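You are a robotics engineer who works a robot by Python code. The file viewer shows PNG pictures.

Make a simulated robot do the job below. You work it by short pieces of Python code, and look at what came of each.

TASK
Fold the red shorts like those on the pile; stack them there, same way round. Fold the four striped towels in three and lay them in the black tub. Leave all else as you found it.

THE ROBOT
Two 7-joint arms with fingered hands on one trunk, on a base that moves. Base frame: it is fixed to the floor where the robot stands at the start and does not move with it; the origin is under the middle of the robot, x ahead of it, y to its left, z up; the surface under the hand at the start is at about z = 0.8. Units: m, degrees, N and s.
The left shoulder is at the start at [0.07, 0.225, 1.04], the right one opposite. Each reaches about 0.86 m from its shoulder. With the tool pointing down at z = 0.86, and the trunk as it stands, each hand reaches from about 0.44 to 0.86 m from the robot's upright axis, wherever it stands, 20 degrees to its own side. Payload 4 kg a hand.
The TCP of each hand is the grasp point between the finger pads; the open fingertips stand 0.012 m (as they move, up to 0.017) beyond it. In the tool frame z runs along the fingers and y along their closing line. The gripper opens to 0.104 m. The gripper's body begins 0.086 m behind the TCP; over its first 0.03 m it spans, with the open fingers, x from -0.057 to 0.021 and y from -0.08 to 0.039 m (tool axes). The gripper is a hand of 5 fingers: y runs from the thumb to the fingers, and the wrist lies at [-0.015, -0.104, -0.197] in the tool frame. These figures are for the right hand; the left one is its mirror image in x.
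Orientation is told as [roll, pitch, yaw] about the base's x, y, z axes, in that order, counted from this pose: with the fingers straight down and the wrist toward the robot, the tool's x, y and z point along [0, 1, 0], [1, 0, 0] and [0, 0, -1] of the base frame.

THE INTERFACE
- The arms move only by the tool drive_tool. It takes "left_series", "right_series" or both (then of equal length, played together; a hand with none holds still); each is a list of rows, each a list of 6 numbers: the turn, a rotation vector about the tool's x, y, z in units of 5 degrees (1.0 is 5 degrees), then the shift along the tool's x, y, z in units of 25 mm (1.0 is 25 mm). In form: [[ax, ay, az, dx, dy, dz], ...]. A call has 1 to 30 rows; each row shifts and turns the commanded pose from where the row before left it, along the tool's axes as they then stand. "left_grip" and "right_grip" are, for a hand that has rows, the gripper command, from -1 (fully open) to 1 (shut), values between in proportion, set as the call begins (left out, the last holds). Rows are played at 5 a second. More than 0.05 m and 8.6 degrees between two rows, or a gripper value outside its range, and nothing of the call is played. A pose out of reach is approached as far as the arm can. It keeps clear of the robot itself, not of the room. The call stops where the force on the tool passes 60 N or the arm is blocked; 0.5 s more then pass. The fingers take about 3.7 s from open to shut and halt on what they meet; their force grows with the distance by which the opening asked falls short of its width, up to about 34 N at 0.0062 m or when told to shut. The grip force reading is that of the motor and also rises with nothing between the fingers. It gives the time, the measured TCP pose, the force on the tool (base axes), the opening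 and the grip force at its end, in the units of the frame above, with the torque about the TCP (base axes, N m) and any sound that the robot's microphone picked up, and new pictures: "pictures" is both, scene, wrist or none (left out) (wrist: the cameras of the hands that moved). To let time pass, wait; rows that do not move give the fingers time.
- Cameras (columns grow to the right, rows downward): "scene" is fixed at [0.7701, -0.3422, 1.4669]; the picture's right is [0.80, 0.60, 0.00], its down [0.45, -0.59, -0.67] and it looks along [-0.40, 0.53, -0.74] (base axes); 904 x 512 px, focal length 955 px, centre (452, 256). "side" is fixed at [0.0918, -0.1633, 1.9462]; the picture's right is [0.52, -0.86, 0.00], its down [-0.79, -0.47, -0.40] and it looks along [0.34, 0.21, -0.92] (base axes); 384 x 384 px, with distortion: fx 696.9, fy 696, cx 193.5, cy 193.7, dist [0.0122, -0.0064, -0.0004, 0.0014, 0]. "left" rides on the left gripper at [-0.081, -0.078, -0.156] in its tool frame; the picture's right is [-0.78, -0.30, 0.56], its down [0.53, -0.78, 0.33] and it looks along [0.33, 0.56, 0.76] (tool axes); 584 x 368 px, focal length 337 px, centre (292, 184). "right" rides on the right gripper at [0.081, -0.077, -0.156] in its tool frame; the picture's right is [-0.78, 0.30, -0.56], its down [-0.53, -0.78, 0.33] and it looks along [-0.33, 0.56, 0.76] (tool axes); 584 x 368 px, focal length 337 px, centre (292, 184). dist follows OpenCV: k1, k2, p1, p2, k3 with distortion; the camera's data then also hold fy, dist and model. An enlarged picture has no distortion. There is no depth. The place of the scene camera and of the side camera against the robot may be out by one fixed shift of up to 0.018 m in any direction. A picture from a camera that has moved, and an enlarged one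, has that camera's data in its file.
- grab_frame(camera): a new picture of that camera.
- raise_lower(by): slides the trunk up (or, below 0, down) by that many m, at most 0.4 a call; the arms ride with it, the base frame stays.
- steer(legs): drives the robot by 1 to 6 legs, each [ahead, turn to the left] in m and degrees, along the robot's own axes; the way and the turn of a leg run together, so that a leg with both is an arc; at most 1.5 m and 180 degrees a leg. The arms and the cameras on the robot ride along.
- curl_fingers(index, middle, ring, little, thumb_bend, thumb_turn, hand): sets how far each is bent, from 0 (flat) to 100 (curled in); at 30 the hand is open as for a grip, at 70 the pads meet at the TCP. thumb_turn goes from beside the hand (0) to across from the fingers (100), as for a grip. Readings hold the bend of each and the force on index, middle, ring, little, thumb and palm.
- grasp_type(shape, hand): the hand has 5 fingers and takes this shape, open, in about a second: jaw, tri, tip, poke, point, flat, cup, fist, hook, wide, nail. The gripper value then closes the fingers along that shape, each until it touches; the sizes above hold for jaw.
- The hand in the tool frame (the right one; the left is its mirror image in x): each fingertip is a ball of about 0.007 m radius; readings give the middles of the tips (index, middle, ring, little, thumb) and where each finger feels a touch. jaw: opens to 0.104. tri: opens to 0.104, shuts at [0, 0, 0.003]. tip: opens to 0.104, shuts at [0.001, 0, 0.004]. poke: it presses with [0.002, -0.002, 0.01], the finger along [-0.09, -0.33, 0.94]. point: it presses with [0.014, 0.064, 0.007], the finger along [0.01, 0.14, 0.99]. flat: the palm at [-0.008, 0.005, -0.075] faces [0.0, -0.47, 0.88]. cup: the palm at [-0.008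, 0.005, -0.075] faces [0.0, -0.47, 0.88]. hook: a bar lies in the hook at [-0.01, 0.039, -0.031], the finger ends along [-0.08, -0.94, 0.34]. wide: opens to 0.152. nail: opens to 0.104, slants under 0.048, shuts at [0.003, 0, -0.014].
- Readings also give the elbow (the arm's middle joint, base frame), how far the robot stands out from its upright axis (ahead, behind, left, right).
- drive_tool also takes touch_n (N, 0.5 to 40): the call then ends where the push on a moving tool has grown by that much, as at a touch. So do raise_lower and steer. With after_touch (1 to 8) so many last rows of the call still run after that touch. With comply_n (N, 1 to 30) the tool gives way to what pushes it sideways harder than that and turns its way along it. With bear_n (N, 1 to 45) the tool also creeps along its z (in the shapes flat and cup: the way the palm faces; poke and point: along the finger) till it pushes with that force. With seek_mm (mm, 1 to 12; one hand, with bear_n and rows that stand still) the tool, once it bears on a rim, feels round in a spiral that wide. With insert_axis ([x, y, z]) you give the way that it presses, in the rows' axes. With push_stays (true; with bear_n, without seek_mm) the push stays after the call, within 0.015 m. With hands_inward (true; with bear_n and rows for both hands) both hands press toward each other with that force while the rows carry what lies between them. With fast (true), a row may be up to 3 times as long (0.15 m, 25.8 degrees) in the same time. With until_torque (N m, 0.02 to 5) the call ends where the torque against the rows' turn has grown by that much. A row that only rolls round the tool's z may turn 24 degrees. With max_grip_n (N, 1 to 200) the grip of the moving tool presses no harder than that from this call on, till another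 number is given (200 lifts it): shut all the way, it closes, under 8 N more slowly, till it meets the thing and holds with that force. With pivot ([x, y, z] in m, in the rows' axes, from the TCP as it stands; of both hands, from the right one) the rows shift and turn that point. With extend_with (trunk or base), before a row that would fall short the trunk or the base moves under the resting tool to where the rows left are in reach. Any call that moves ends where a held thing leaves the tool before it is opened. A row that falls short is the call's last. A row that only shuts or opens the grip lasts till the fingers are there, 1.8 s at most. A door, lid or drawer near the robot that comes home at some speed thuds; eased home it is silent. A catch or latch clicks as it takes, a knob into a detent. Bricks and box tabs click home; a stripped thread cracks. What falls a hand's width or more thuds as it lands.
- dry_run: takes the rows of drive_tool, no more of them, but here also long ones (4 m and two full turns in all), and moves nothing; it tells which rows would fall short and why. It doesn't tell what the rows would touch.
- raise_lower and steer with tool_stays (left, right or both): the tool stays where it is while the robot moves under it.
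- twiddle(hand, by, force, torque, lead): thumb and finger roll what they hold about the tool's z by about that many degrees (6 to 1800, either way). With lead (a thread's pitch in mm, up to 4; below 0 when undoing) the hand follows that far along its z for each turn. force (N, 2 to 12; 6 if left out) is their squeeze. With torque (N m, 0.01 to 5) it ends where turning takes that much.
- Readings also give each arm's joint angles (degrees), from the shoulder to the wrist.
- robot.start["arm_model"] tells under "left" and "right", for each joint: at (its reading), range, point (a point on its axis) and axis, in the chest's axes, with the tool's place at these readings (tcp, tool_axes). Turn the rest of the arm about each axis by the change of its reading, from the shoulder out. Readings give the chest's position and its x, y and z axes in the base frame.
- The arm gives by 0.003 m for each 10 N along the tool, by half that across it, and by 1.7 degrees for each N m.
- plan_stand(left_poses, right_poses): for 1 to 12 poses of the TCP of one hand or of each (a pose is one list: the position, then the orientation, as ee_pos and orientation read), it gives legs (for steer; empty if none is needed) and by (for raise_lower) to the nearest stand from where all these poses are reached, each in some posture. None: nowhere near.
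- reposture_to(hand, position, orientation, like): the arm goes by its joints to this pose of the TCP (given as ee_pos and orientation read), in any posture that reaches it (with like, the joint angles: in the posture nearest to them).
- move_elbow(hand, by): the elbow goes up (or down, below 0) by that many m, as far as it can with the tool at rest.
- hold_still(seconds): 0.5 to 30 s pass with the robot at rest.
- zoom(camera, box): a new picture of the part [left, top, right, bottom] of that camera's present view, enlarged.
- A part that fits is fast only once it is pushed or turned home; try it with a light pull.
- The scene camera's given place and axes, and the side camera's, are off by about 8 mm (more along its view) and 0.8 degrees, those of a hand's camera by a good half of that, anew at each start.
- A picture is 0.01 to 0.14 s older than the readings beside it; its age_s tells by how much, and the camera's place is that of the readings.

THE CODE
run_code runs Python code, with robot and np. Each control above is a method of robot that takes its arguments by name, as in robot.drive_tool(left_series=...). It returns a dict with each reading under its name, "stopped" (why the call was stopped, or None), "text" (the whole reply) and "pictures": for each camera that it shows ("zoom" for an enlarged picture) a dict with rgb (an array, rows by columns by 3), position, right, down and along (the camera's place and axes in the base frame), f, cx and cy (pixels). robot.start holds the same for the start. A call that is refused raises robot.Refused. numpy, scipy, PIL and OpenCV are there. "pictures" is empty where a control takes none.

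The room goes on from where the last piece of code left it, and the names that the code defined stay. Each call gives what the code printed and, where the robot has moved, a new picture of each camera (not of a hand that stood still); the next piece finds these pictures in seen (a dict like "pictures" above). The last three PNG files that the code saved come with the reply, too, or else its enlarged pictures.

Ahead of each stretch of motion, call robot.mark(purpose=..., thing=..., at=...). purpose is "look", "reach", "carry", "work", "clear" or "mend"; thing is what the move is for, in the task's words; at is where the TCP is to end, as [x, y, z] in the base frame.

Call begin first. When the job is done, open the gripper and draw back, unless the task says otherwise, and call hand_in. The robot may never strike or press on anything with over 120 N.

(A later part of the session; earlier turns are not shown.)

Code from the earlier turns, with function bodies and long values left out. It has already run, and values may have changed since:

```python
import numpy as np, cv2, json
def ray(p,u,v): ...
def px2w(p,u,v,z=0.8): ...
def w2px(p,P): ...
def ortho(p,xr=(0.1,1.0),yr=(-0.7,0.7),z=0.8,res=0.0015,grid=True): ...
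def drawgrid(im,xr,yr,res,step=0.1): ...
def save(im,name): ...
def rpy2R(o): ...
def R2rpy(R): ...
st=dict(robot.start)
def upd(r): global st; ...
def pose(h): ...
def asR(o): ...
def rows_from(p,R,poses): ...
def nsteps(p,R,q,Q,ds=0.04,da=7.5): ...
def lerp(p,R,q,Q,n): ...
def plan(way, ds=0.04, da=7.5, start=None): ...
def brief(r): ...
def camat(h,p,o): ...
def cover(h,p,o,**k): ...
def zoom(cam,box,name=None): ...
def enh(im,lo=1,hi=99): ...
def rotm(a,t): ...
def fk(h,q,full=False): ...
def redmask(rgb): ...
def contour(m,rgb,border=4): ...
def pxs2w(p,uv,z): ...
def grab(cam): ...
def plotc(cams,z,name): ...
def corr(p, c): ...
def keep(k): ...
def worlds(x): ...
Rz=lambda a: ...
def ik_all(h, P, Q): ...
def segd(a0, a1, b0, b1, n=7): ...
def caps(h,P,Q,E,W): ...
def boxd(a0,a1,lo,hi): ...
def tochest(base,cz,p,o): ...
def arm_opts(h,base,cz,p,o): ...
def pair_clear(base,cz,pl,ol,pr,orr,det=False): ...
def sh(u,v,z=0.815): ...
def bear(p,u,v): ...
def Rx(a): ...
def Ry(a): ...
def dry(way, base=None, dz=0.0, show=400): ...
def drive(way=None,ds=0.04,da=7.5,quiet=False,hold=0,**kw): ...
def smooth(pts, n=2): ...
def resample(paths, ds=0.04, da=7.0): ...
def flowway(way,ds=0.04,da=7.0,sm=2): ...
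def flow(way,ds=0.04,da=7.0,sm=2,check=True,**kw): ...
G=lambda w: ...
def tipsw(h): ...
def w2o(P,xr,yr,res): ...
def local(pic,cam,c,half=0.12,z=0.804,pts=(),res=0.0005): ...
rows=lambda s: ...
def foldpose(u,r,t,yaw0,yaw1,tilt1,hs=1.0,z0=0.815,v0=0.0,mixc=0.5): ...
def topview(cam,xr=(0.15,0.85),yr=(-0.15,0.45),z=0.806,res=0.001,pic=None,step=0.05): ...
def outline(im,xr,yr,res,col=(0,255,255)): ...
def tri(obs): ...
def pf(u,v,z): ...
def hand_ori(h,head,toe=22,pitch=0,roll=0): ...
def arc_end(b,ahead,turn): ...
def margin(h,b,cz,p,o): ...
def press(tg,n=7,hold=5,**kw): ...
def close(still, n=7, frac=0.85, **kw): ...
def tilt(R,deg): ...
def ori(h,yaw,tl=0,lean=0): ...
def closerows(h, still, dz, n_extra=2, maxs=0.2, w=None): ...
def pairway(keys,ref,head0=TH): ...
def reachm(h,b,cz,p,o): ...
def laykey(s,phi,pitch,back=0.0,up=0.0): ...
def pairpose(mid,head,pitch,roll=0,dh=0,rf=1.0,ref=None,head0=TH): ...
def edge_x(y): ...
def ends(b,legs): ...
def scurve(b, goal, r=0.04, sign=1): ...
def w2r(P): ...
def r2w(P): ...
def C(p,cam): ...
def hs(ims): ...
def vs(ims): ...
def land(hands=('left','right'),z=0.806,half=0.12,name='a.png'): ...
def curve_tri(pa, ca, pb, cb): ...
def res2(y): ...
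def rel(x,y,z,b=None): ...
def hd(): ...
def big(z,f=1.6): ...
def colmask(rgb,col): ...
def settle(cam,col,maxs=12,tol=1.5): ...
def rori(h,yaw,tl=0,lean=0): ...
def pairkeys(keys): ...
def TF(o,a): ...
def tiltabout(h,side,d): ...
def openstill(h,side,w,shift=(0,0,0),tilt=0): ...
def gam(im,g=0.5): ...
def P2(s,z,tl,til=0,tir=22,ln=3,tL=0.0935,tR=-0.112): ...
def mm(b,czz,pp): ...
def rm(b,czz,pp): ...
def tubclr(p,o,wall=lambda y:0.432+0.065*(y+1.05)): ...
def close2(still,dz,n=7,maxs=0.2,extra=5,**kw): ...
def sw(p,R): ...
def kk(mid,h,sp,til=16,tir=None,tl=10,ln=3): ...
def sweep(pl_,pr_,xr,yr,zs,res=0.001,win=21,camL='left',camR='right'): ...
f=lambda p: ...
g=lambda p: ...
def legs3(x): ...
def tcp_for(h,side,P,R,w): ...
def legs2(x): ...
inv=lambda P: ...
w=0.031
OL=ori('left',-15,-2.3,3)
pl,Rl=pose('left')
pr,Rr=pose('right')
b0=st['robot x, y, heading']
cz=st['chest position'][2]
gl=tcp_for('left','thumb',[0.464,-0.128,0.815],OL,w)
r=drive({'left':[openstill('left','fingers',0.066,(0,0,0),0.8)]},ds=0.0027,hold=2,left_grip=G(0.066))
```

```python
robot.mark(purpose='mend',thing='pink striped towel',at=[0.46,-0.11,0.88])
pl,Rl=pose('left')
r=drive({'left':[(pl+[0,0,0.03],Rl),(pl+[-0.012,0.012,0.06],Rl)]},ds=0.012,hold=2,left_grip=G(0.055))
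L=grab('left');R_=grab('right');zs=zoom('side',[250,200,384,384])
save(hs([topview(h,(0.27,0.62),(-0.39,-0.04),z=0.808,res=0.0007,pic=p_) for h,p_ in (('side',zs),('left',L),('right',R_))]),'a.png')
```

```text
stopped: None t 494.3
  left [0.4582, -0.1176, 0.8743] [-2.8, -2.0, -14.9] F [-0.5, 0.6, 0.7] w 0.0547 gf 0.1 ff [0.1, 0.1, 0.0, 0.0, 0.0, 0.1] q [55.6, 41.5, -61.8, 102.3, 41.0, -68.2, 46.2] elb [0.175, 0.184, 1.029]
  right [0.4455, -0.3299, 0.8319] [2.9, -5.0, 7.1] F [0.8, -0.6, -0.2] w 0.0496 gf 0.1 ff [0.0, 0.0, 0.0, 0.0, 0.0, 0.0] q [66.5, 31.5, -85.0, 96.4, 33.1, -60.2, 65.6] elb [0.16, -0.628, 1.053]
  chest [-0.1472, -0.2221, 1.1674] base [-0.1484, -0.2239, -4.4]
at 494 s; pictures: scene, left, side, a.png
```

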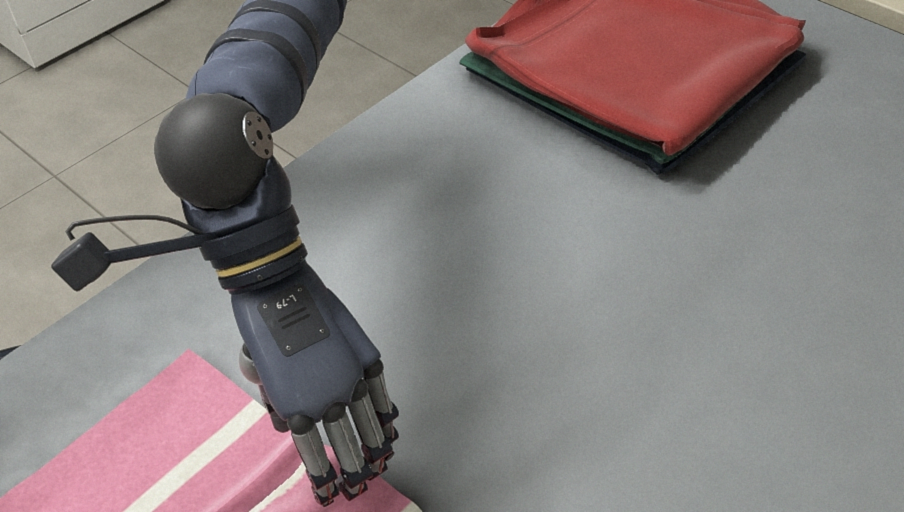

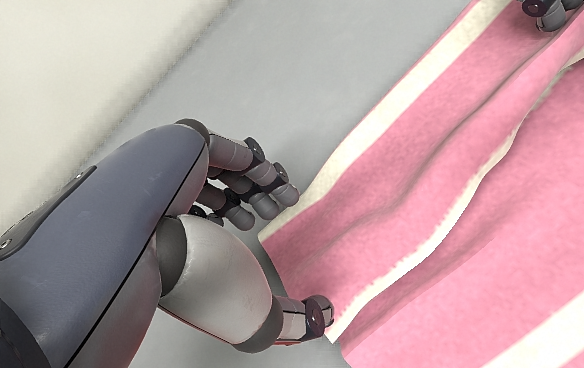

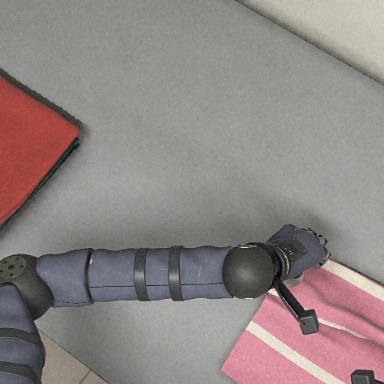

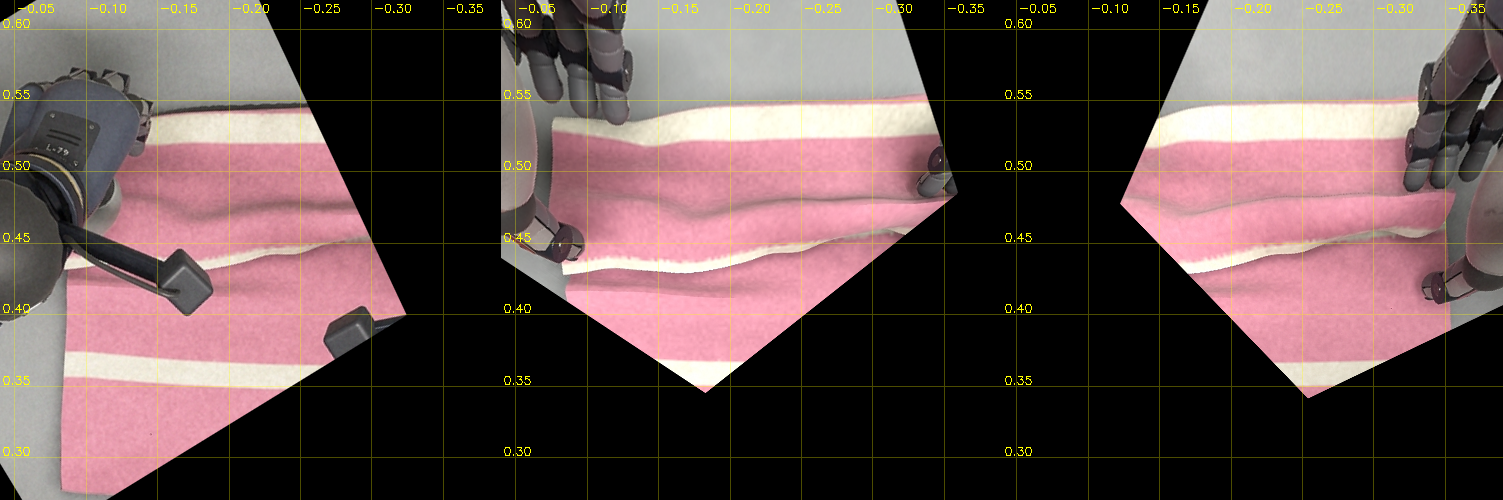

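```python
robot.mark(purpose='reach',thing='pink striped towel',at=[0.527,-0.213,0.815])
w=0.05; OL=ori('left',-11,4,3); OR=ori('right',11,4,3)
gl=np.array([0.519,-0.109,0.816]); gr=np.array([0.535,-0.317,0.816]); pr,Rr=pose('right'); pl,Rl=pose('left')
print(pair_clear(b0,cz,gl,OL,gr,OR))
r=flow({'left':[(pl,Rl),(gl+[-0.01,0,0.05],OL),(gl+[0,0,0.03],OL)],'right':[(pr+[0.004,0,0.04],Rr),(gr+[-0.01,0,0.05],OR),(gr+[0,0,0.03],OR)]},ds=0.02,hold=1,left_grip=G(w),right_grip=G(w))
land(z=0.806,half=0.1)
```

```text
0.031986164728862995
stopped: None t 496.3
  left [0.5186, -0.1087, 0.8462] [-2.9, 4.3, -11.1] F [0.7, 0.9, 1.4] w 0.0498 gf 0.0 ff [0.0, 0.0, 0.1, 0.1, 0.0, 0.1] q [60.4, 33.1, -63.4, 80.9, 47.0, -66.4, 38.4] elb [0.206, 0.141, 1.033]
  right [0.5348, -0.3171, 0.8461] [3.1, 3.9, 11.0] F [1.9, -0.3, 1.4] w 0.0496 gf 0.0 ff [0.1, 0.1, 0.1, 0.0, 0.0, 0.0] q [73.7, 16.4, -82.6, 63.1, 57.9, -56.1, 37.7] elb [0.207, -0.551, 1.079]
  chest [-0.1477, -0.2221, 1.1672] base [-0.1484, -0.2239, -4.4]
at 496 s; pictures: scene, right, left, side, a.png
```

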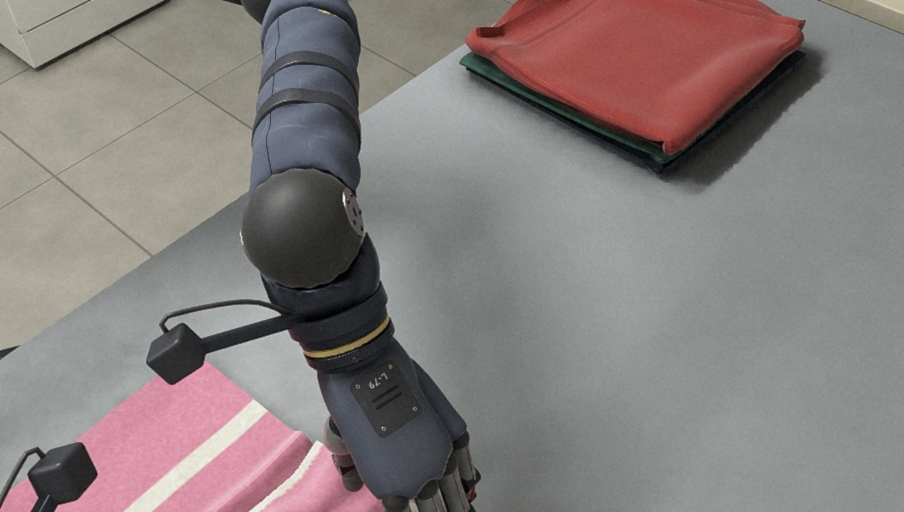

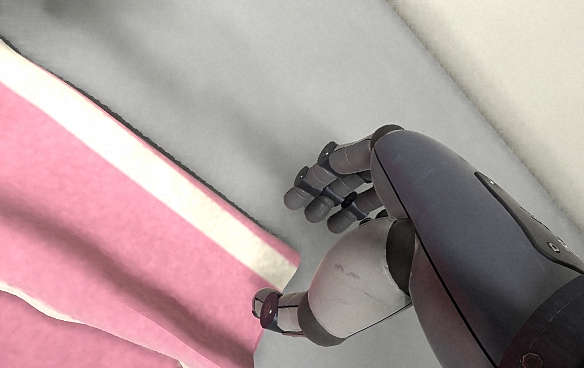

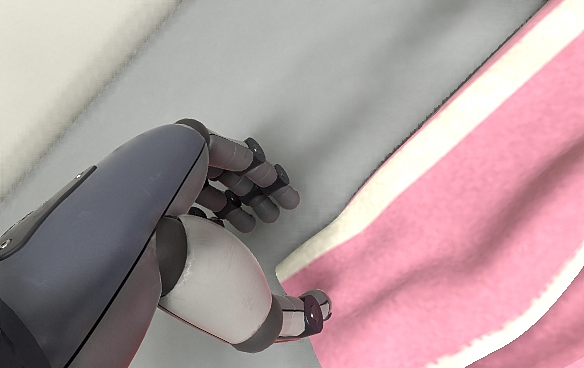

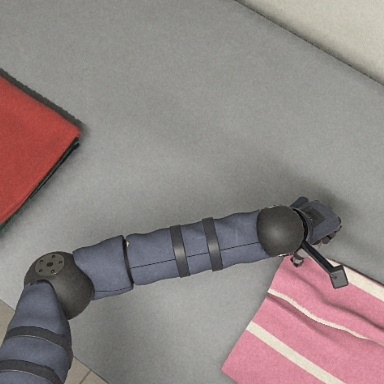

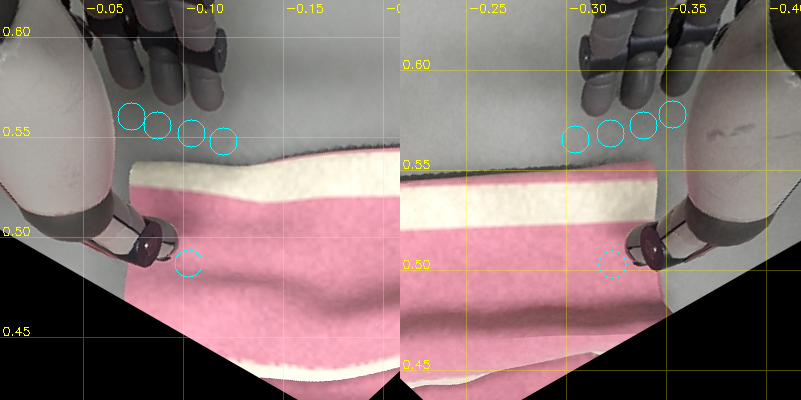

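```python
import inspect
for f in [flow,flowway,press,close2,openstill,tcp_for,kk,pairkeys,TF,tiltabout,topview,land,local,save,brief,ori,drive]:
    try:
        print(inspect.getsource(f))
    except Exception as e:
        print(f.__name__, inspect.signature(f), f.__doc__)
brief()
```

```text
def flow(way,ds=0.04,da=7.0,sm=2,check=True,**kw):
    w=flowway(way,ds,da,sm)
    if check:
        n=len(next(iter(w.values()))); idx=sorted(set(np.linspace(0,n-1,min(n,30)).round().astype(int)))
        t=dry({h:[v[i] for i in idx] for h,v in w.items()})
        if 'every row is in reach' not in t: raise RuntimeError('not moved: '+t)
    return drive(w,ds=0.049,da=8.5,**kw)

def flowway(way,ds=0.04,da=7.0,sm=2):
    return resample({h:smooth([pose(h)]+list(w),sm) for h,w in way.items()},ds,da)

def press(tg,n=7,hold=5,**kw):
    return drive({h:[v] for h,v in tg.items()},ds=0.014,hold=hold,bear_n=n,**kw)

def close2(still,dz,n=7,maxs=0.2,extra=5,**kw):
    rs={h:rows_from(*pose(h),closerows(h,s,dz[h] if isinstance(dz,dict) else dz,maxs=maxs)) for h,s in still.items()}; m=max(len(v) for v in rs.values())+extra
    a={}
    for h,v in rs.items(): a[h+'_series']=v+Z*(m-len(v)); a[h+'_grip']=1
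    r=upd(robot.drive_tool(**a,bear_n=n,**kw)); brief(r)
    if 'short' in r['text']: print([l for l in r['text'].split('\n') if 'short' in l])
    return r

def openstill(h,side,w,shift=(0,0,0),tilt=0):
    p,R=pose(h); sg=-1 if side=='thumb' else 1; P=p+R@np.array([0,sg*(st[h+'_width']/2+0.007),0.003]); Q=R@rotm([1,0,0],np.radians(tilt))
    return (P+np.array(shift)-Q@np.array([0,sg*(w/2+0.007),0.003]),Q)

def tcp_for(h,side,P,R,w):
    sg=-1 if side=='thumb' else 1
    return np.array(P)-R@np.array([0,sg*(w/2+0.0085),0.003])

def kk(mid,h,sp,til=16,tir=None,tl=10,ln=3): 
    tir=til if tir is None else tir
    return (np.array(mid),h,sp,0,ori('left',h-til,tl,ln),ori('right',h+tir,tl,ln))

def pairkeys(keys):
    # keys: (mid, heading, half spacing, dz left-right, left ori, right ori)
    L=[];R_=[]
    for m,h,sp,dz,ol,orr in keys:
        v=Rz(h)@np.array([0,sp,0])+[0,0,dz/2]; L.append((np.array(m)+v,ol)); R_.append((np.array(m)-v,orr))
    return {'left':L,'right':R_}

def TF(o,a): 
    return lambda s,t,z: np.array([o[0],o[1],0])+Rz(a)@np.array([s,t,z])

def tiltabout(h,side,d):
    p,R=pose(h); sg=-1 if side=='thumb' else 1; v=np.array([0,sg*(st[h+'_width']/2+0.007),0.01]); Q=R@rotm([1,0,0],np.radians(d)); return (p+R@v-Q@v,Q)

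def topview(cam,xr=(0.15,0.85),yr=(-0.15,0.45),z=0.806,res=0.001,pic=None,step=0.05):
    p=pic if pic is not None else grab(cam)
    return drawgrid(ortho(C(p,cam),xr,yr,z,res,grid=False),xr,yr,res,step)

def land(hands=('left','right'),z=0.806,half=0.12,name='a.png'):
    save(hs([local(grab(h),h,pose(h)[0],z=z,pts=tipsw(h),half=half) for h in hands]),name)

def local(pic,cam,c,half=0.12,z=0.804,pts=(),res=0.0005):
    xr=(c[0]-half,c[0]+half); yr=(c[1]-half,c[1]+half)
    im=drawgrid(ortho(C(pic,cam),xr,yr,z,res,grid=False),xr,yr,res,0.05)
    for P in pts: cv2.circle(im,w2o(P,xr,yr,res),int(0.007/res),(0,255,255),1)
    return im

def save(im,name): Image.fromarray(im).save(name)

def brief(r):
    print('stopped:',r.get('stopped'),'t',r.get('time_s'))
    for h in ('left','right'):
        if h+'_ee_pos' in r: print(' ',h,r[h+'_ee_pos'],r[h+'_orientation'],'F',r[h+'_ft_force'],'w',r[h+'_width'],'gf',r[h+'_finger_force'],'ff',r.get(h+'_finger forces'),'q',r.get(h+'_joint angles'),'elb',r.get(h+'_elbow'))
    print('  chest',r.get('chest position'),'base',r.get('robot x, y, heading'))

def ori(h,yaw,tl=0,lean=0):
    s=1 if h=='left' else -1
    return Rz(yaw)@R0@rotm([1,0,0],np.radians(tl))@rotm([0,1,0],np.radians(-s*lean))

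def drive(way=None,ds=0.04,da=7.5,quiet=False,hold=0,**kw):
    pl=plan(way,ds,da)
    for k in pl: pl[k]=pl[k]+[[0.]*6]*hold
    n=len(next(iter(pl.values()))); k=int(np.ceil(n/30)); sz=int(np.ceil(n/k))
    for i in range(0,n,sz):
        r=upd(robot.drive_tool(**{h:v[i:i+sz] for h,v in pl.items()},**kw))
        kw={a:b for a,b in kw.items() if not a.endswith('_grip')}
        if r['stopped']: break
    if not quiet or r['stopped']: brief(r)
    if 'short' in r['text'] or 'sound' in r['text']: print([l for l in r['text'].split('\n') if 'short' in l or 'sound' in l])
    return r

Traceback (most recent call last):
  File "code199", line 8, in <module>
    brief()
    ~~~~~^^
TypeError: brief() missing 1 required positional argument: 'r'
at 496 s; pictures: none, as the robot has not moved
```

```python
brief(st)
pl=grab('left'); pr=grab('right')
save(hs([pl['rgb'],pr['rgb']]),'a.png')
land(name='b.png')
```

```text
stopped: None t 496.3
  left [0.5186, -0.1087, 0.8462] [-2.9, 4.3, -11.1] F [0.7, 0.9, 1.4] w 0.0498 gf 0.0 ff [0.0, 0.0, 0.1, 0.1, 0.0, 0.1] q [60.4, 33.1, -63.4, 80.9, 47.0, -66.4, 38.4] elb [0.206, 0.141, 1.033]
  right [0.5348, -0.3171, 0.8461] [3.1, 3.9, 11.0] F [1.9, -0.3, 1.4] w 0.0496 gf 0.0 ff [0.1, 0.1, 0.1, 0.0, 0.0, 0.0] q [73.7, 16.4, -82.6, 63.1, 57.9, -56.1, 37.7] elb [0.207, -0.551, 1.079]
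  chest [-0.1477, -0.2221, 1.1672] base [-0.1484, -0.2239, -4.4]
at 496 s; pictures: a.png, b.png
```

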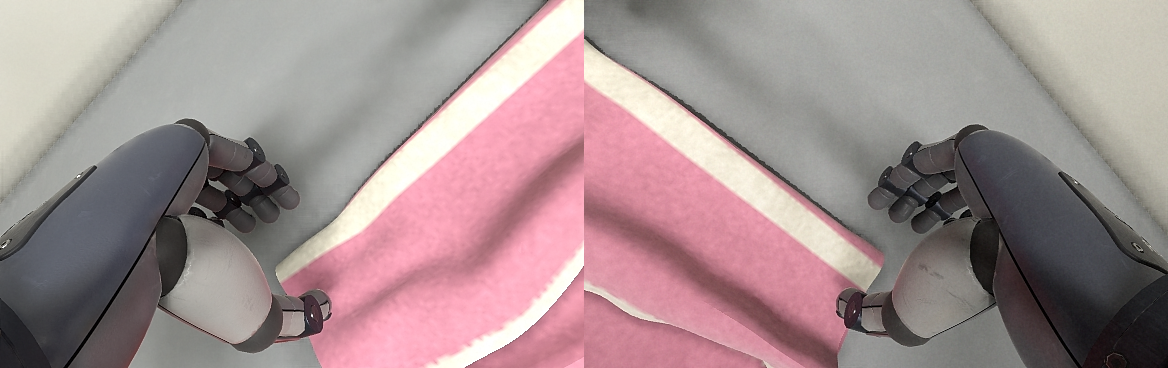

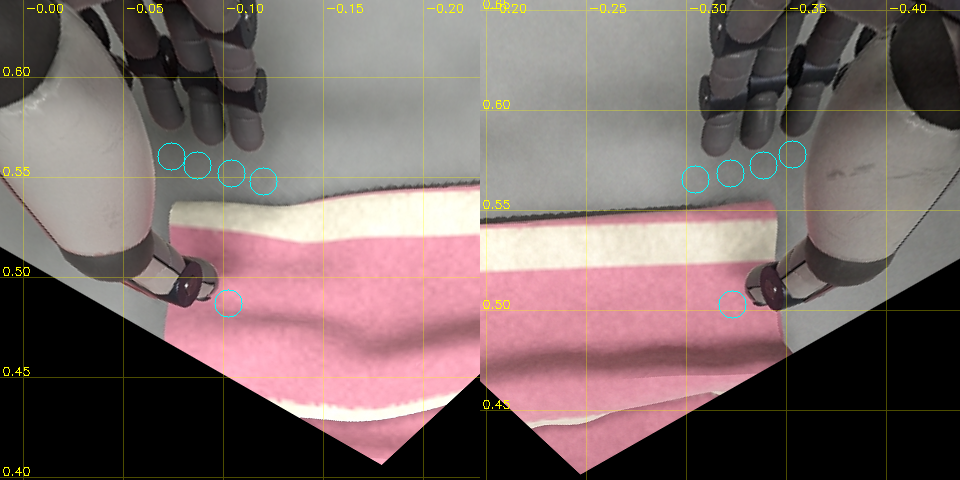

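```python
robot.mark(purpose='reach',thing='pink striped towel, fold edge',at=[float(x) for x in gl])
r=press({'left':(np.array(gl),OL),'right':(np.array(gr),OR)},n=8,hold=6)
for h in ('left','right'): print(h,np.round(tipsw(h),4).tolist())
```

```text
stopped: None t 498.6
  left [0.5197, -0.1094, 0.8143] [-3.2, 3.7, -11.1] F [-0.7, 0.9, 8.6] w 0.0502 gf 0.0 ff [0.0, 2.6, 0.0, 0.0, 0.1, 0.0] q [57.5, 32.0, -63.8, 78.1, 44.8, -62.1, 38.2] elb [0.201, 0.136, 1.019]
  right [0.5349, -0.3162, 0.8138] [2.8, 3.8, 11.1] F [0.9, -3.5, 7.3] w 0.0503 gf 0.0 ff [0.0, 3.5, 0.0, 0.0, 0.0, 0.1] q [70.7, 14.8, -82.9, 59.5, 56.0, -52.9, 36.8] elb [0.205, -0.541, 1.063]
  chest [-0.1492, -0.222, 1.1672] base [-0.1483, -0.2239, -4.4]
left [[0.5492, -0.121, 0.8089], [0.5518, -0.1044, 0.808], [0.5572, -0.0881, 0.81], [0.5615, -0.0749, 0.8215], [0.4872, -0.1032, 0.8136]]
right [[0.5656, -0.3035, 0.8078], [0.5683, -0.3213, 0.8066], [0.5724, -0.3376, 0.8098], [0.5778, -0.3522, 0.8211], [0.5031, -0.3223, 0.8135]]
at 499 s; pictures: scene, right, left, side
```

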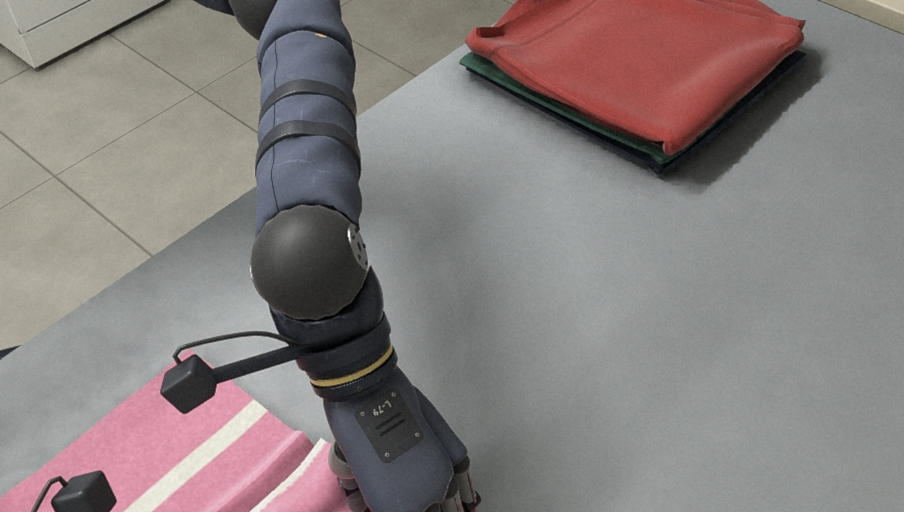

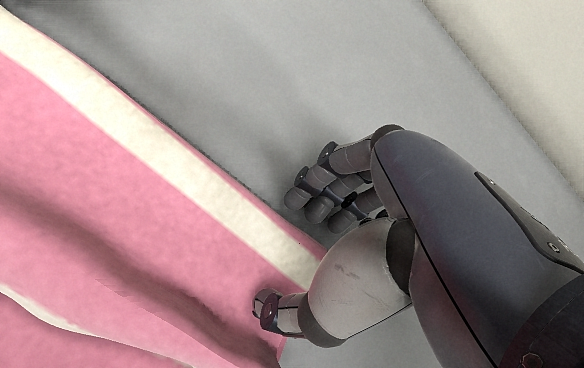

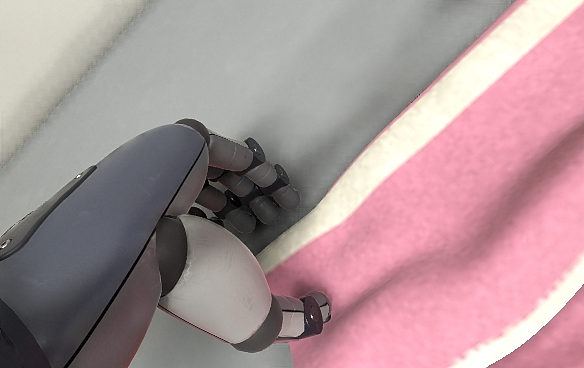

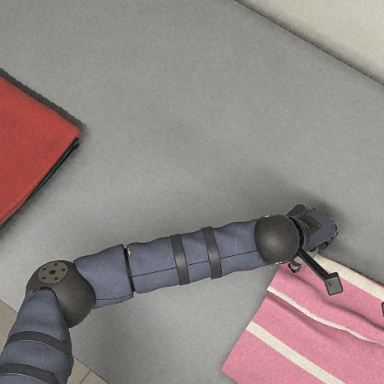

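```python
r=close2({'left':'thumb','right':'thumb'},0.0045,n=8,maxs=0.22,max_grip_n=18)
for h in ('left','right'): print(h,np.round(tipsw(h),4).tolist())
```

```text
stopped: None t 501.7
  left [0.4969, -0.1058, 0.8135] [-3.3, 12.6, -11.1] F [1.3, 1.2, 8.5] w 0.0 gf 18.2 ff [0.0, 0.0, 0.0, 0.1, 0.0, 0.0] q [59.2, 30.9, -63.7, 76.0, 51.6, -70.0, 35.1] elb [0.207, 0.13, 1.025]
  right [0.5127, -0.3182, 0.8134] [3.2, 12.5, 11.6] F [-1.7, 1.0, 6.9] w 0.0 gf 17.9 ff [4.3, 0.1, 0.0, 0.0, 0.0, 0.0] q [71.7, 13.2, -81.7, 56.7, 63.2, -60.6, 31.5] elb [0.209, -0.533, 1.067]
  chest [-0.1496, -0.222, 1.1672] base [-0.1484, -0.2239, -4.3]
left [[0.4964, -0.1146, 0.8089], [0.5016, -0.0946, 0.8084], [0.5007, -0.0781, 0.8111], [0.5082, -0.0647, 0.8233], [0.4812, -0.1045, 0.8129]]
right [[0.516, -0.3109, 0.8073], [0.5185, -0.3279, 0.8072], [0.5175, -0.3456, 0.8119], [0.5259, -0.3598, 0.8218], [0.4992, -0.3205, 0.8129]]
at 502 s; pictures: scene, right, left, side
```

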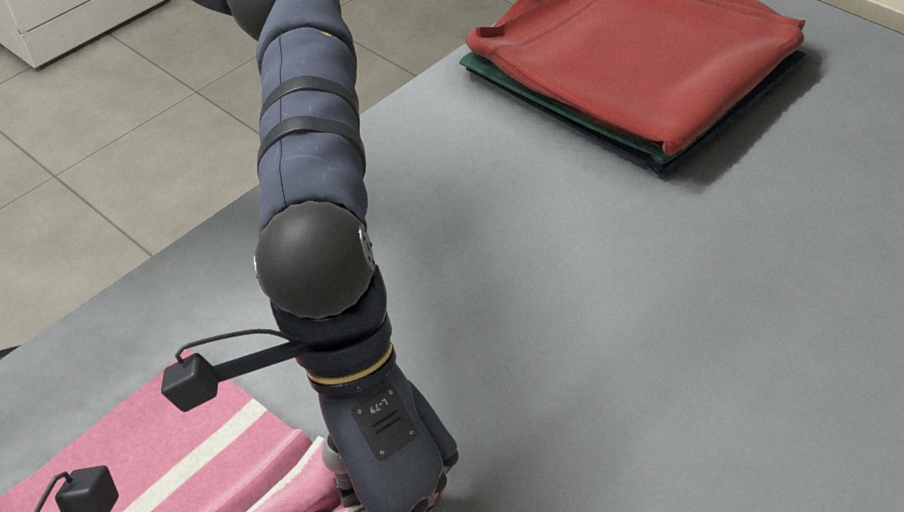

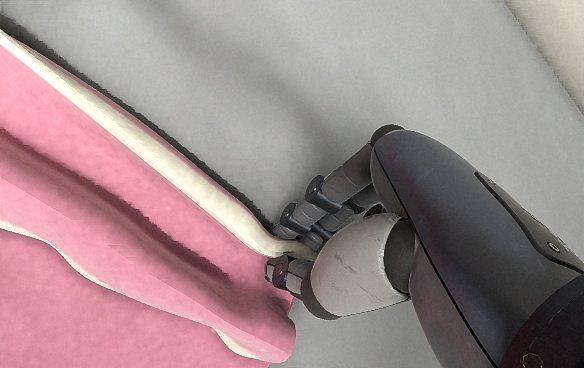

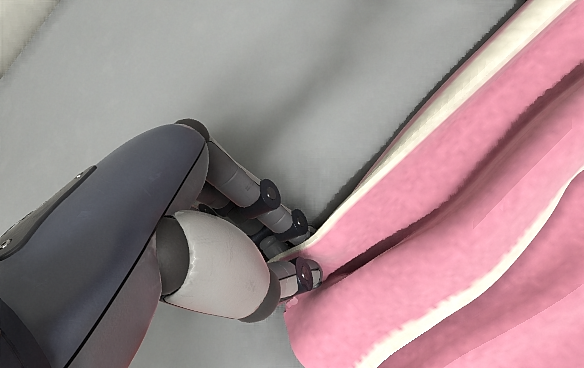

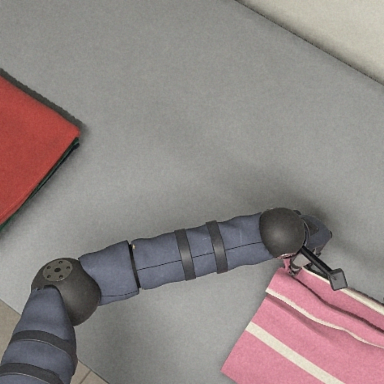

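```python
a=zoom('left',[230,180,400,330]); b=zoom('right',[190,180,360,330])
save(hs([a['rgb'],b['rgb']]),'a.png')
print(a['rgb'].shape)
```

```text
(368, 584, 3)
at 502 s; pictures: a.png
```

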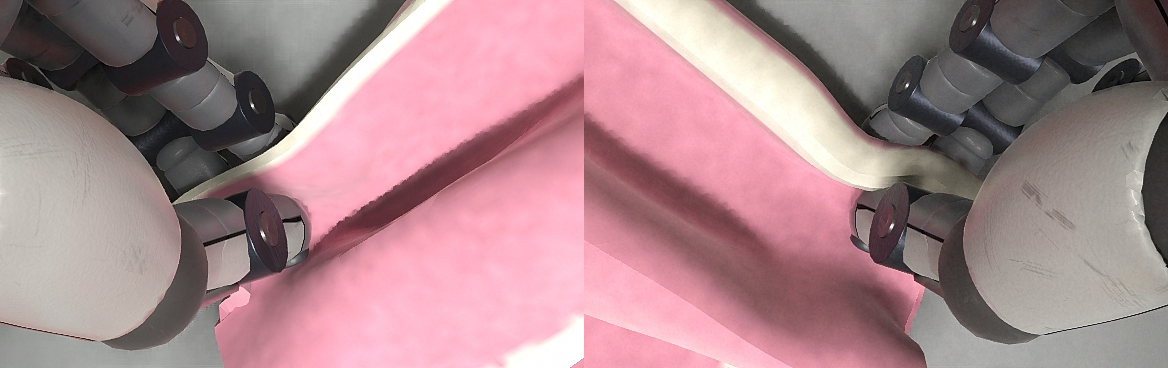

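```python
TP=TF((0.272,-0.2125),-2)
b0=st['robot x, y, heading']; cz=st['chest position'][2]
print(pose('left')[0],pose('right')[0])
sp=0.1065
k1={'left':[(pose('left')[0]+np.array([-0.005,0,0.03]),ori('left',-11.5,10,3))],'right':[(pose('right')[0]+np.array([-0.012,0,0.03]),ori('right',11,10,3))]}
keys=[kk(TP(0.195,0,0.895),-2,sp,11,12,3),kk(TP(0.165,0,0.935),-2,sp,12,12,-5)]
pk=pairkeys(keys)
way={h:k1[h]+pk[h] for h in k1}
for i in range(3): print(pair_clear(b0,cz,*way['left'][i],*way['right'][i]))
later=pairkeys([kk(TP(0.145,0,0.913),-2,sp,12,12,-10),kk(TP(0.09,0,0.865),-2,sp,12,12,-16),kk(TP(0.04,0,0.83),-2,sp,12,12,-20)])
for i in range(3): print('later',pair_clear(b0,cz,*later['left'][i],*later['right'][i]))
print(dry({h:way[h]+later[h] for h in way}))
```

```text
[ 0.497 -0.106  0.814] [ 0.513 -0.318  0.813]
0.029284995867958116
0.03810272296948265
0.04874378267301395
later 0.05412985795885175
later 0.0601527509423298
later 0.0638704362417837
every row is in reach
at 502 s; pictures: scene, side
```

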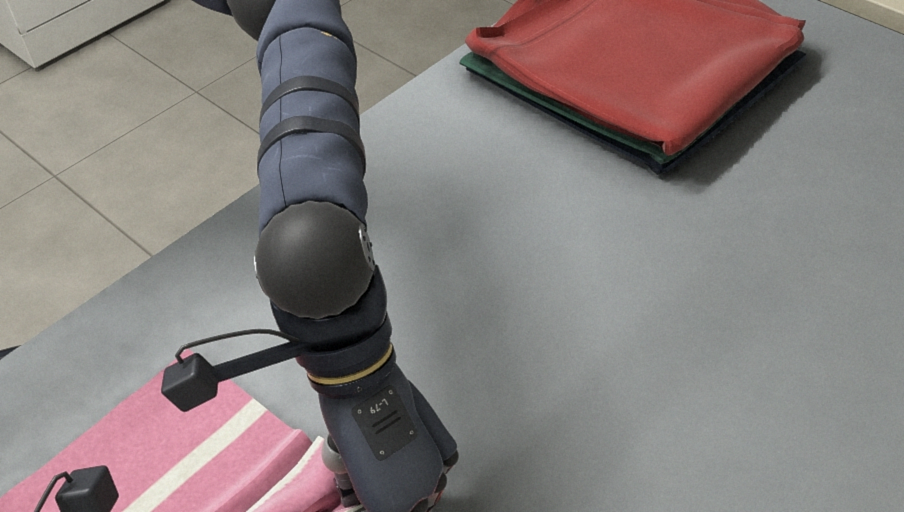

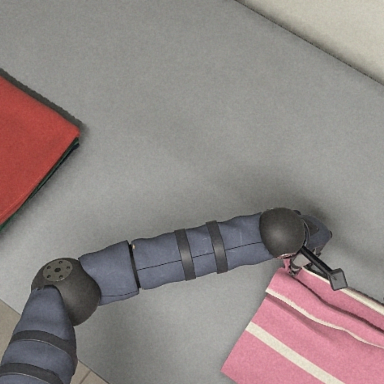

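```python
robot.mark(purpose='work',thing='pink striped towel, second fold',at=[float(x) for x in TP(0.04,0.1065,0.83)])
r=flow(way,ds=0.025)
```

```text
stopped: None t 503.5
  left [0.4415, -0.1112, 0.9287] [-2.8, -4.9, -14.2] F [-1.1, -1.8, -0.1] w 0.0 gf 17.5 ff [0.0, 0.1, 0.0, 0.0, 0.0, 0.0] q [57.7, 44.8, -58.3, 110.9, 42.2, -73.9, 49.0] elb [0.171, 0.199, 1.044]
  right [0.4345, -0.326, 0.9294] [2.6, -4.7, 9.9] F [0.0, 1.2, 1.5] w 0.0 gf 18.2 ff [0.0, 0.0, 0.0, 0.1, 0.0, 0.1] q [75.4, 33.8, -80.3, 104.0, 44.7, -68.8, 60.4] elb [0.167, -0.64, 1.098]
  chest [-0.1466, -0.222, 1.1667] base [-0.1484, -0.2239, -4.4]
at 504 s; pictures: scene, right, left, side
```

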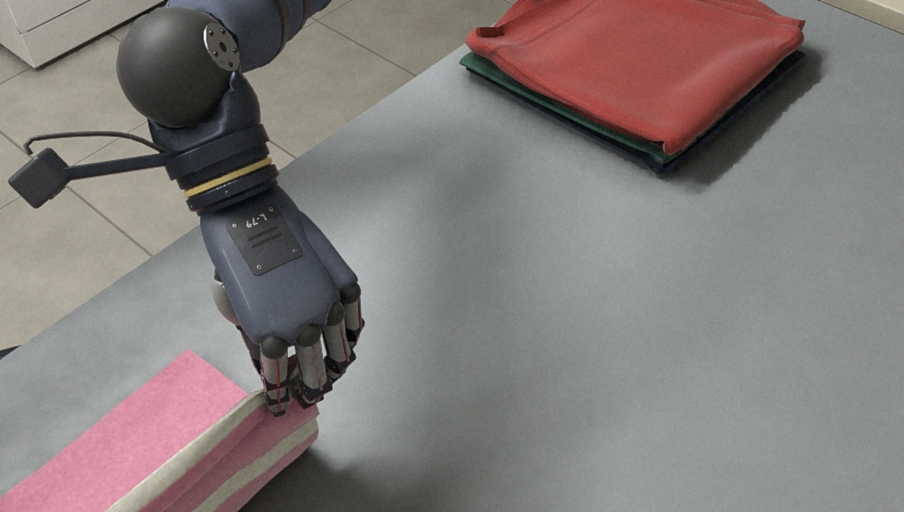

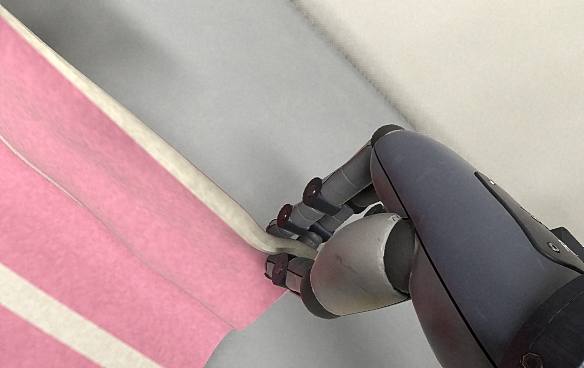

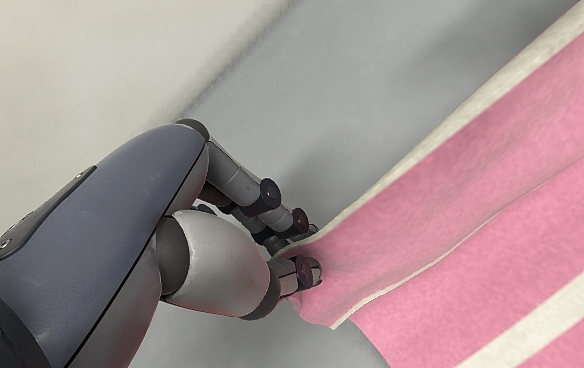

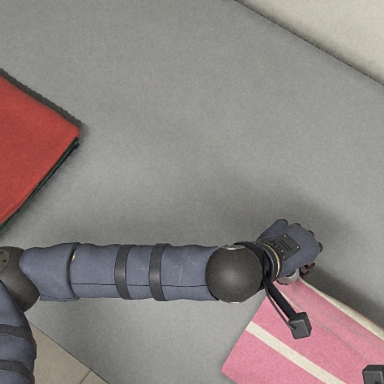

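```python
pl=grab('left'); pr=grab('right')
a=zoom('left',[270,120,584,368]); b=zoom('right',[0,120,314,368])
save(hs([a['rgb'],b['rgb']]),'a.png')
c=zoom('scene',[60,330,380,512]); d=zoom('side',[210,230,384,384])
save(hs([c['rgb'],d['rgb']]),'b.png')
```

```text
at 504 s; pictures: a.png, b.png
```

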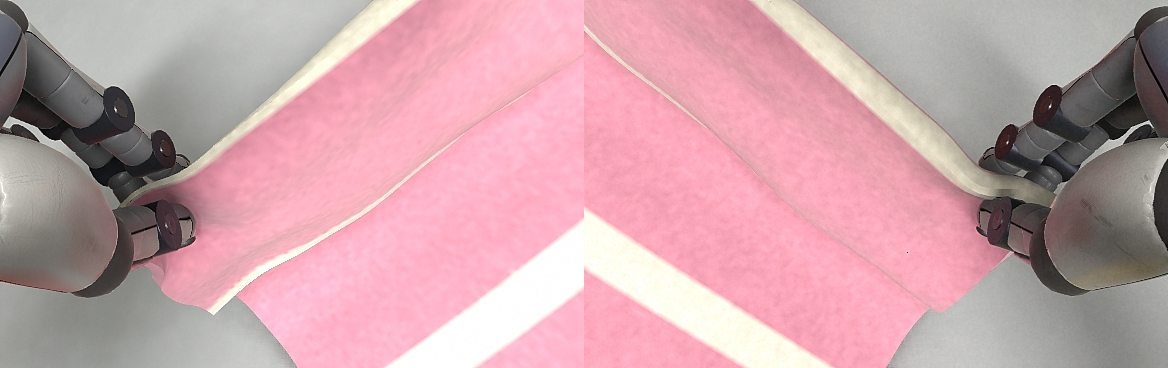

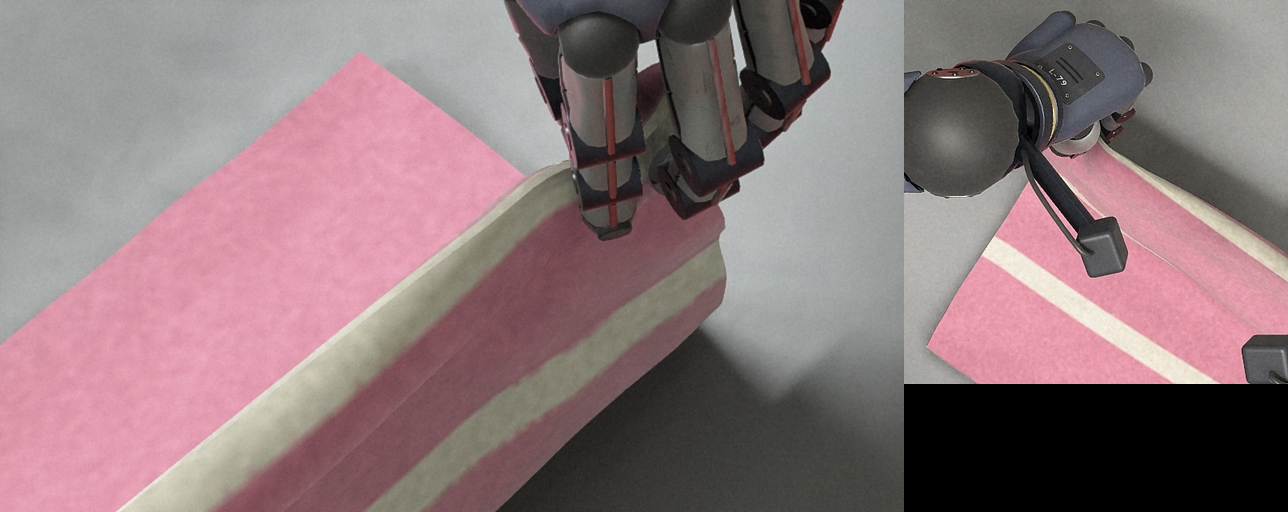

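```python
A=C(a,'left'); B=C(b,'right'); Cs=C(c,'scene'); Ds=C(d,'side')
hemL=[(213,314),(240,290),(300,252),(350,220),(400,186),(450,147),(500,111),(550,80),(583,60)]
hemR=[(0,31),(40,63),(80,93),(120,126),(160,165),(200,205),(250,246),(300,282),(352,315)]
for P,e in curve_tri(A,hemL,B,hemR): print(np.round(P,3),e, np.round(inv((0.272,-0.2125),-2,P),3) if False else '')
print('side')
hemS=[(1052-904,160),(1080-904,197),(1125-904,233),(1170-904,258),(1215-904,295),(1250-904,322)]
for P,e in curve_tri(Ds,hemS,A,hemL): print(np.round(P,3),e)
print('near corner',px2w(Cs,361,54,0.804),px2w(Ds,928-904,346,0.804))
print('stripe', px2w(A,410,366,0.804),px2w(A,583,240,0.804),px2w(B,0,228,0.804),px2w(B,230,366,0.804))
print('stripe side', px2w(Ds,990-904,245,0.804),px2w(Ds,1195-904,380,0.804))
```

```text
[ 0.279 -0.217  1.242] [10.1, 10.4] 
[ 0.273 -0.21   1.261] [11.2, 11.4] 
[ 0.256 -0.192  1.316] [7.6, 7.5] 
[ 0.413 -0.157  0.85 ] [1.3, 1.4] 
[ 0.407 -0.181  0.864] [0.6, 0.7] 
[ 0.42  -0.215  0.818] [0.1, 0.1] 
[ 0.408 -0.233  0.851] [0.1, 0.0] 
[ 0.405 -0.254  0.851] [0.1, 0.0] 
[ 0.413 -0.284  0.815] [0.1, 0.0] 
side
[ 0.447 -0.092  0.797] [6.9, 10.1]
[ 0.435 -0.126  0.804] [1.0, 1.5]
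[ 0.429 -0.169  0.801] [0.3, 0.4]
[ 0.429 -0.207  0.798] [2.4, 3.8]
[ 0.42  -0.247  0.812] [0.0, 0.1]
[ 0.418 -0.279  0.804] [0.0, 0.1]
near corner [ 0.274 -0.081  0.804] [ 0.277 -0.084  0.804]
stripe [ 0.365 -0.131  0.804] [ 0.362 -0.222  0.804] [ 0.362 -0.206  0.804] [ 0.366 -0.325  0.804]
stripe side [ 0.367 -0.086  0.804] [ 0.359 -0.263  0.804]
at 504 s; pictures: none, as the robot has not moved
```

```python
def hit_y(p,u,v,y):
    o,d=ray(p,u,v); return o+d*(y-o[1])/d[1]
for y in (-0.075,-0.08,-0.085,-0.09): print('L',np.round(hit_y(A,213,314,y),3))
for y in (-0.345,-0.35,-0.355,-0.36): print('R',np.round(hit_y(B,352,315,y),3))
print('edge L',px2w(A,297,366,0.804),px2w(A,270,328,0.804),px2w(A,240,298,0.804))
print('edge R',px2w(B,302,366,0.804),px2w(B,318,338,0.804),px2w(B,345,312,0.804))
for z in (0.81,0.82,0.83,0.84,0.85):
    print(z,[np.round(px2w(A,*p,z)[:2],3).tolist() for p in hemL[::2]],[np.round(px2w(B,*p,z)[:2],3).tolist() for p in hemR[::2]],[np.round(px2w(Ds,*p,z)[:2],3).tolist() for p in hemS[::2]])
print(tipsw('left'),tipsw('right'))
# top edge
topL=[(250,110),(300,68),(375,0)]; topR=[(240,45),(300,95),(350,135)]
for z in (0.93,0.94,0.95): print(z,[np.round(px2w(A,*p,z)[:2],3).tolist() for p in topL],[np.round(px2w(B,*p,z)[:2],3).tolist() for p in topR],[np.round(px2w(Cs,*p,z)[:2],3).tolist() for p in [(120,510),(300,365),(450,232)]])
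```

```text
L [ 0.427 -0.075  0.837]
L [ 0.422 -0.08   0.851]
L [ 0.416 -0.085  0.865]
L [ 0.411 -0.09   0.88 ]
R [ 0.397 -0.345  0.868]
R [ 0.402 -0.35   0.854]
R [ 0.406 -0.355  0.839]
R [ 0.411 -0.36   0.824]
edge L [ 0.393 -0.088  0.804] [ 0.414 -0.087  0.804] [ 0.436 -0.082  0.804]
edge R [ 0.383 -0.356  0.804] [ 0.398 -0.356  0.804] [ 0.416 -0.362  0.804]
0.81 [[0.437, -0.066], [0.432, -0.125], [0.424, -0.186], [0.421, -0.245], [0.414, -0.286]] [[0.427, -0.138], [0.426, -0.183], [0.42, -0.235], [0.414, -0.297], [0.415, -0.365]] [[0.448, -0.094], [0.427, -0.169], [0.42, -0.247]]
0.82 [[0.433, -0.069], [0.428, -0.127], [0.421, -0.186], [0.418, -0.242], [0.411, -0.282]] [[0.424, -0.143], [0.422, -0.187], [0.417, -0.237], [0.411, -0.296], [0.412, -0.361]] [[0.445, -0.095], [0.424, -0.168], [0.417, -0.247]]
0.83 [[0.429, -0.073], [0.425, -0.128], [0.418, -0.185], [0.415, -0.239], [0.409, -0.277]] [[0.42, -0.147], [0.419, -0.19], [0.414, -0.238], [0.408, -0.295], [0.409, -0.358]] [[0.441, -0.095], [0.421, -0.168], [0.414, -0.246]]
0.84 [[0.426, -0.076], [0.421, -0.129], [0.415, -0.184], [0.411, -0.236], [0.406, -0.272]] [[0.417, -0.152], [0.415, -0.193], [0.41, -0.239], [0.405, -0.294], [0.406, -0.355]] [[0.438, -0.095], [0.418, -0.168], [0.412, -0.245]]
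0.85 [[0.422, -0.08], [0.418, -0.131], [0.411, -0.183], [0.408, -0.233], [0.403, -0.268]] [[0.413, -0.157], [0.412, -0.196], [0.407, -0.24], [0.402, -0.293], [0.403, -0.351]] [[0.435, -0.096], [0.415, -0.168], [0.409, -0.244]]
[[ 0.443 -0.121  0.926]
 [ 0.447 -0.103  0.924]
 [ 0.448 -0.084  0.926]
 [ 0.452 -0.07   0.939]
 [ 0.428 -0.109  0.924]] [[ 0.44  -0.316  0.926]
 [ 0.442 -0.335  0.925]
 [ 0.439 -0.353  0.928]
 [ 0.444 -0.368  0.939]
 [ 0.423 -0.327  0.925]]
0.93 [[0.439, -0.159], [0.437, -0.182], [0.437, -0.216]] [[0.43, -0.24], [0.429, -0.267], [0.429, -0.29]] [[0.417, -0.243], [0.421, -0.195], [0.422, -0.15]]
0.94 [[0.432, -0.159], [0.431, -0.181], [0.43, -0.212]] [[0.424, -0.242], [0.423, -0.268], [0.423, -0.289]] [[0.423, -0.245], [0.427, -0.198], [0.428, -0.153]]
0.95 [[0.425, -0.159], [0.424, -0.179], [0.424, -0.209]] [[0.417, -0.244], [0.417, -0.268], [0.417, -0.288]] [[0.429, -0.247], [0.433, -0.2], [0.435, -0.157]]
at 504 s; pictures: none, as the robot has not moved
```

```python
for nm,p in dict(top=(655,65),e1=(718,205),e2=(724,232),stripe_top=(720,243),stripe_bot=(724,272),b1=(722,300),b2=(700,326)).items():
    print(nm,[np.round(hit_y(Cs,*p,y),3).tolist() for y in (-0.078,-0.084)])
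def hit_x(p,u,v,x):
    o,d=ray(p,u,v); return o+d*(x-o[0])/d[0]
for x in (0.44,0.45,0.46):
    print(x,'stripe',np.round(hit_x(Cs,410,495,x),3),np.round(hit_x(Cs,560,385,x),3),'low',np.round(hit_x(Cs,500,511,x),3),'crease',np.round(hit_x(Cs,290,500,x),3),'stripeLowEdge',np.round(hit_x(Cs,215,510,x),3))
c2=zoom('scene',[200,370,340,512]); save(big(c2,1.3),'a.png')
```

```text
top [[0.417, -0.078, 0.913], [0.425, -0.084, 0.927]]
e1 [[0.43, -0.078, 0.86], [0.438, -0.084, 0.875]]
e2 [[0.43, -0.078, 0.847], [0.438, -0.084, 0.862]]
stripe_top [[0.427, -0.078, 0.839], [0.435, -0.084, 0.854]]
stripe_bot [[0.426, -0.078, 0.823], [0.434, -0.084, 0.839]]
b1 [[0.423, -0.078, 0.804], [0.431, -0.084, 0.82]]
b2 [[0.409, -0.078, 0.776], [0.418, -0.084, 0.793]]
0.44 stripe [ 0.44  -0.192  0.884] [ 0.44  -0.145  0.87 ] low [ 0.44  -0.172  0.845] crease [ 0.44  -0.218  0.922] stripeLowEdge [ 0.44  -0.233  0.941]
0.45 stripe [ 0.45  -0.196  0.903] [ 0.45  -0.151  0.889] low [ 0.45  -0.177  0.864] crease [ 0.45  -0.221  0.939] stripeLowEdge [ 0.45  -0.236  0.957]
0.46 stripe [ 0.46  -0.2    0.921] [ 0.46  -0.156  0.907] low [ 0.46  -0.182  0.884] crease [ 0.46  -0.224  0.956] stripeLowEdge [ 0.46  -0.239  0.974]
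at 504 s; pictures: a.png
```

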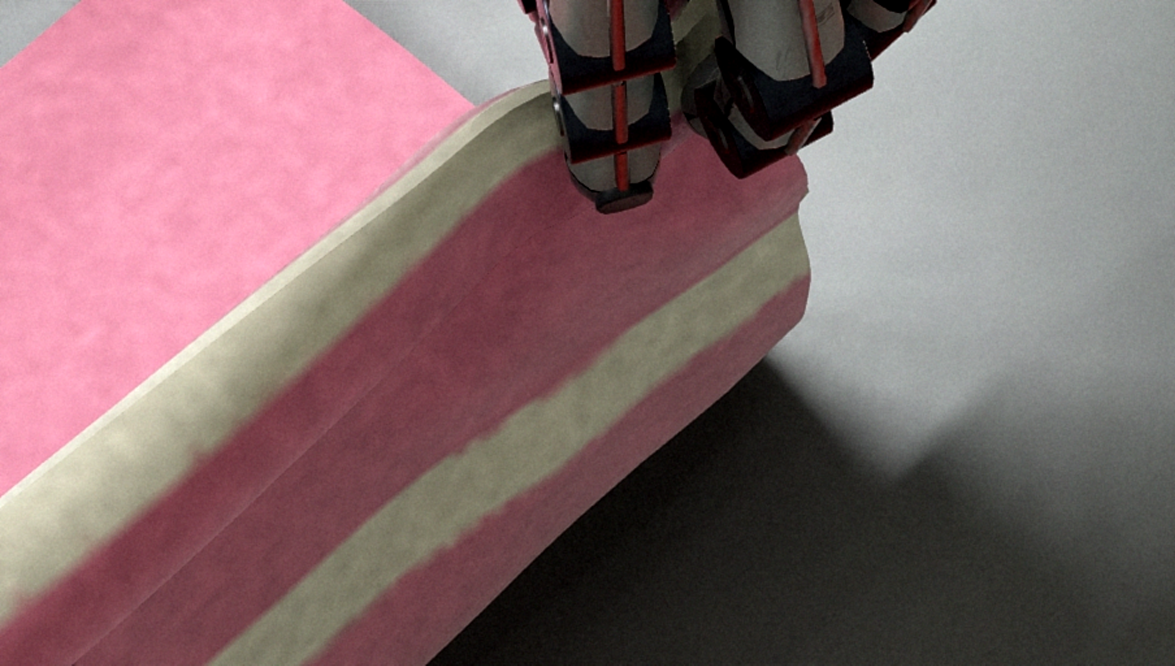

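```python
keys=[kk(TP(0.150,0,0.896),-2,sp,12,12,-12),kk(TP(0.115,0,0.876),-2,sp,12,12,-17),kk(TP(0.075,0,0.850),-2,sp,12,12,-20),kk(TP(0.042,0,0.831),-2,sp,12,12,-22)]
r=flow(pairkeys(keys),ds=0.02)
a=zoom('left',[230,120,584,368]); b=zoom('right',[0,120,354,368])
save(hs([a['rgb'],b['rgb']]),'a.png')
c=zoom('scene',[60,300,380,512]); d=zoom('side',[200,230,384,384])
save(hs([c['rgb'],d['rgb']]),'b.png')
```

```text
stopped: None t 506.7
  left [0.3171, -0.1074, 0.8327] [-3.2, -21.9, -13.9] F [1.2, 0.4, 1.2] w 0.0 gf 17.6 ff [0.0, 0.0, 0.0, 0.1, 0.0, 0.1] q [26.4, 56.1, -64.5, 133.0, -8.4, -61.8, 75.3] elb [0.057, 0.252, 0.993]
  right [0.3098, -0.3203, 0.8313] [3.3, -21.9, 10.0] F [1.1, 1.0, -0.3] w 0.0 gf 18.1 ff [0.1, 0.0, 0.0, 0.0, 0.1, 0.0] q [49.4, 43.2, -88.6, 127.6, -7.4, -69.2, 84.0] elb [0.08, -0.678, 1.002]
  chest [-0.1471, -0.2221, 1.1673] base [-0.1483, -0.2239, -4.4]
at 507 s; pictures: scene, right, left, side, a.png, b.png
```

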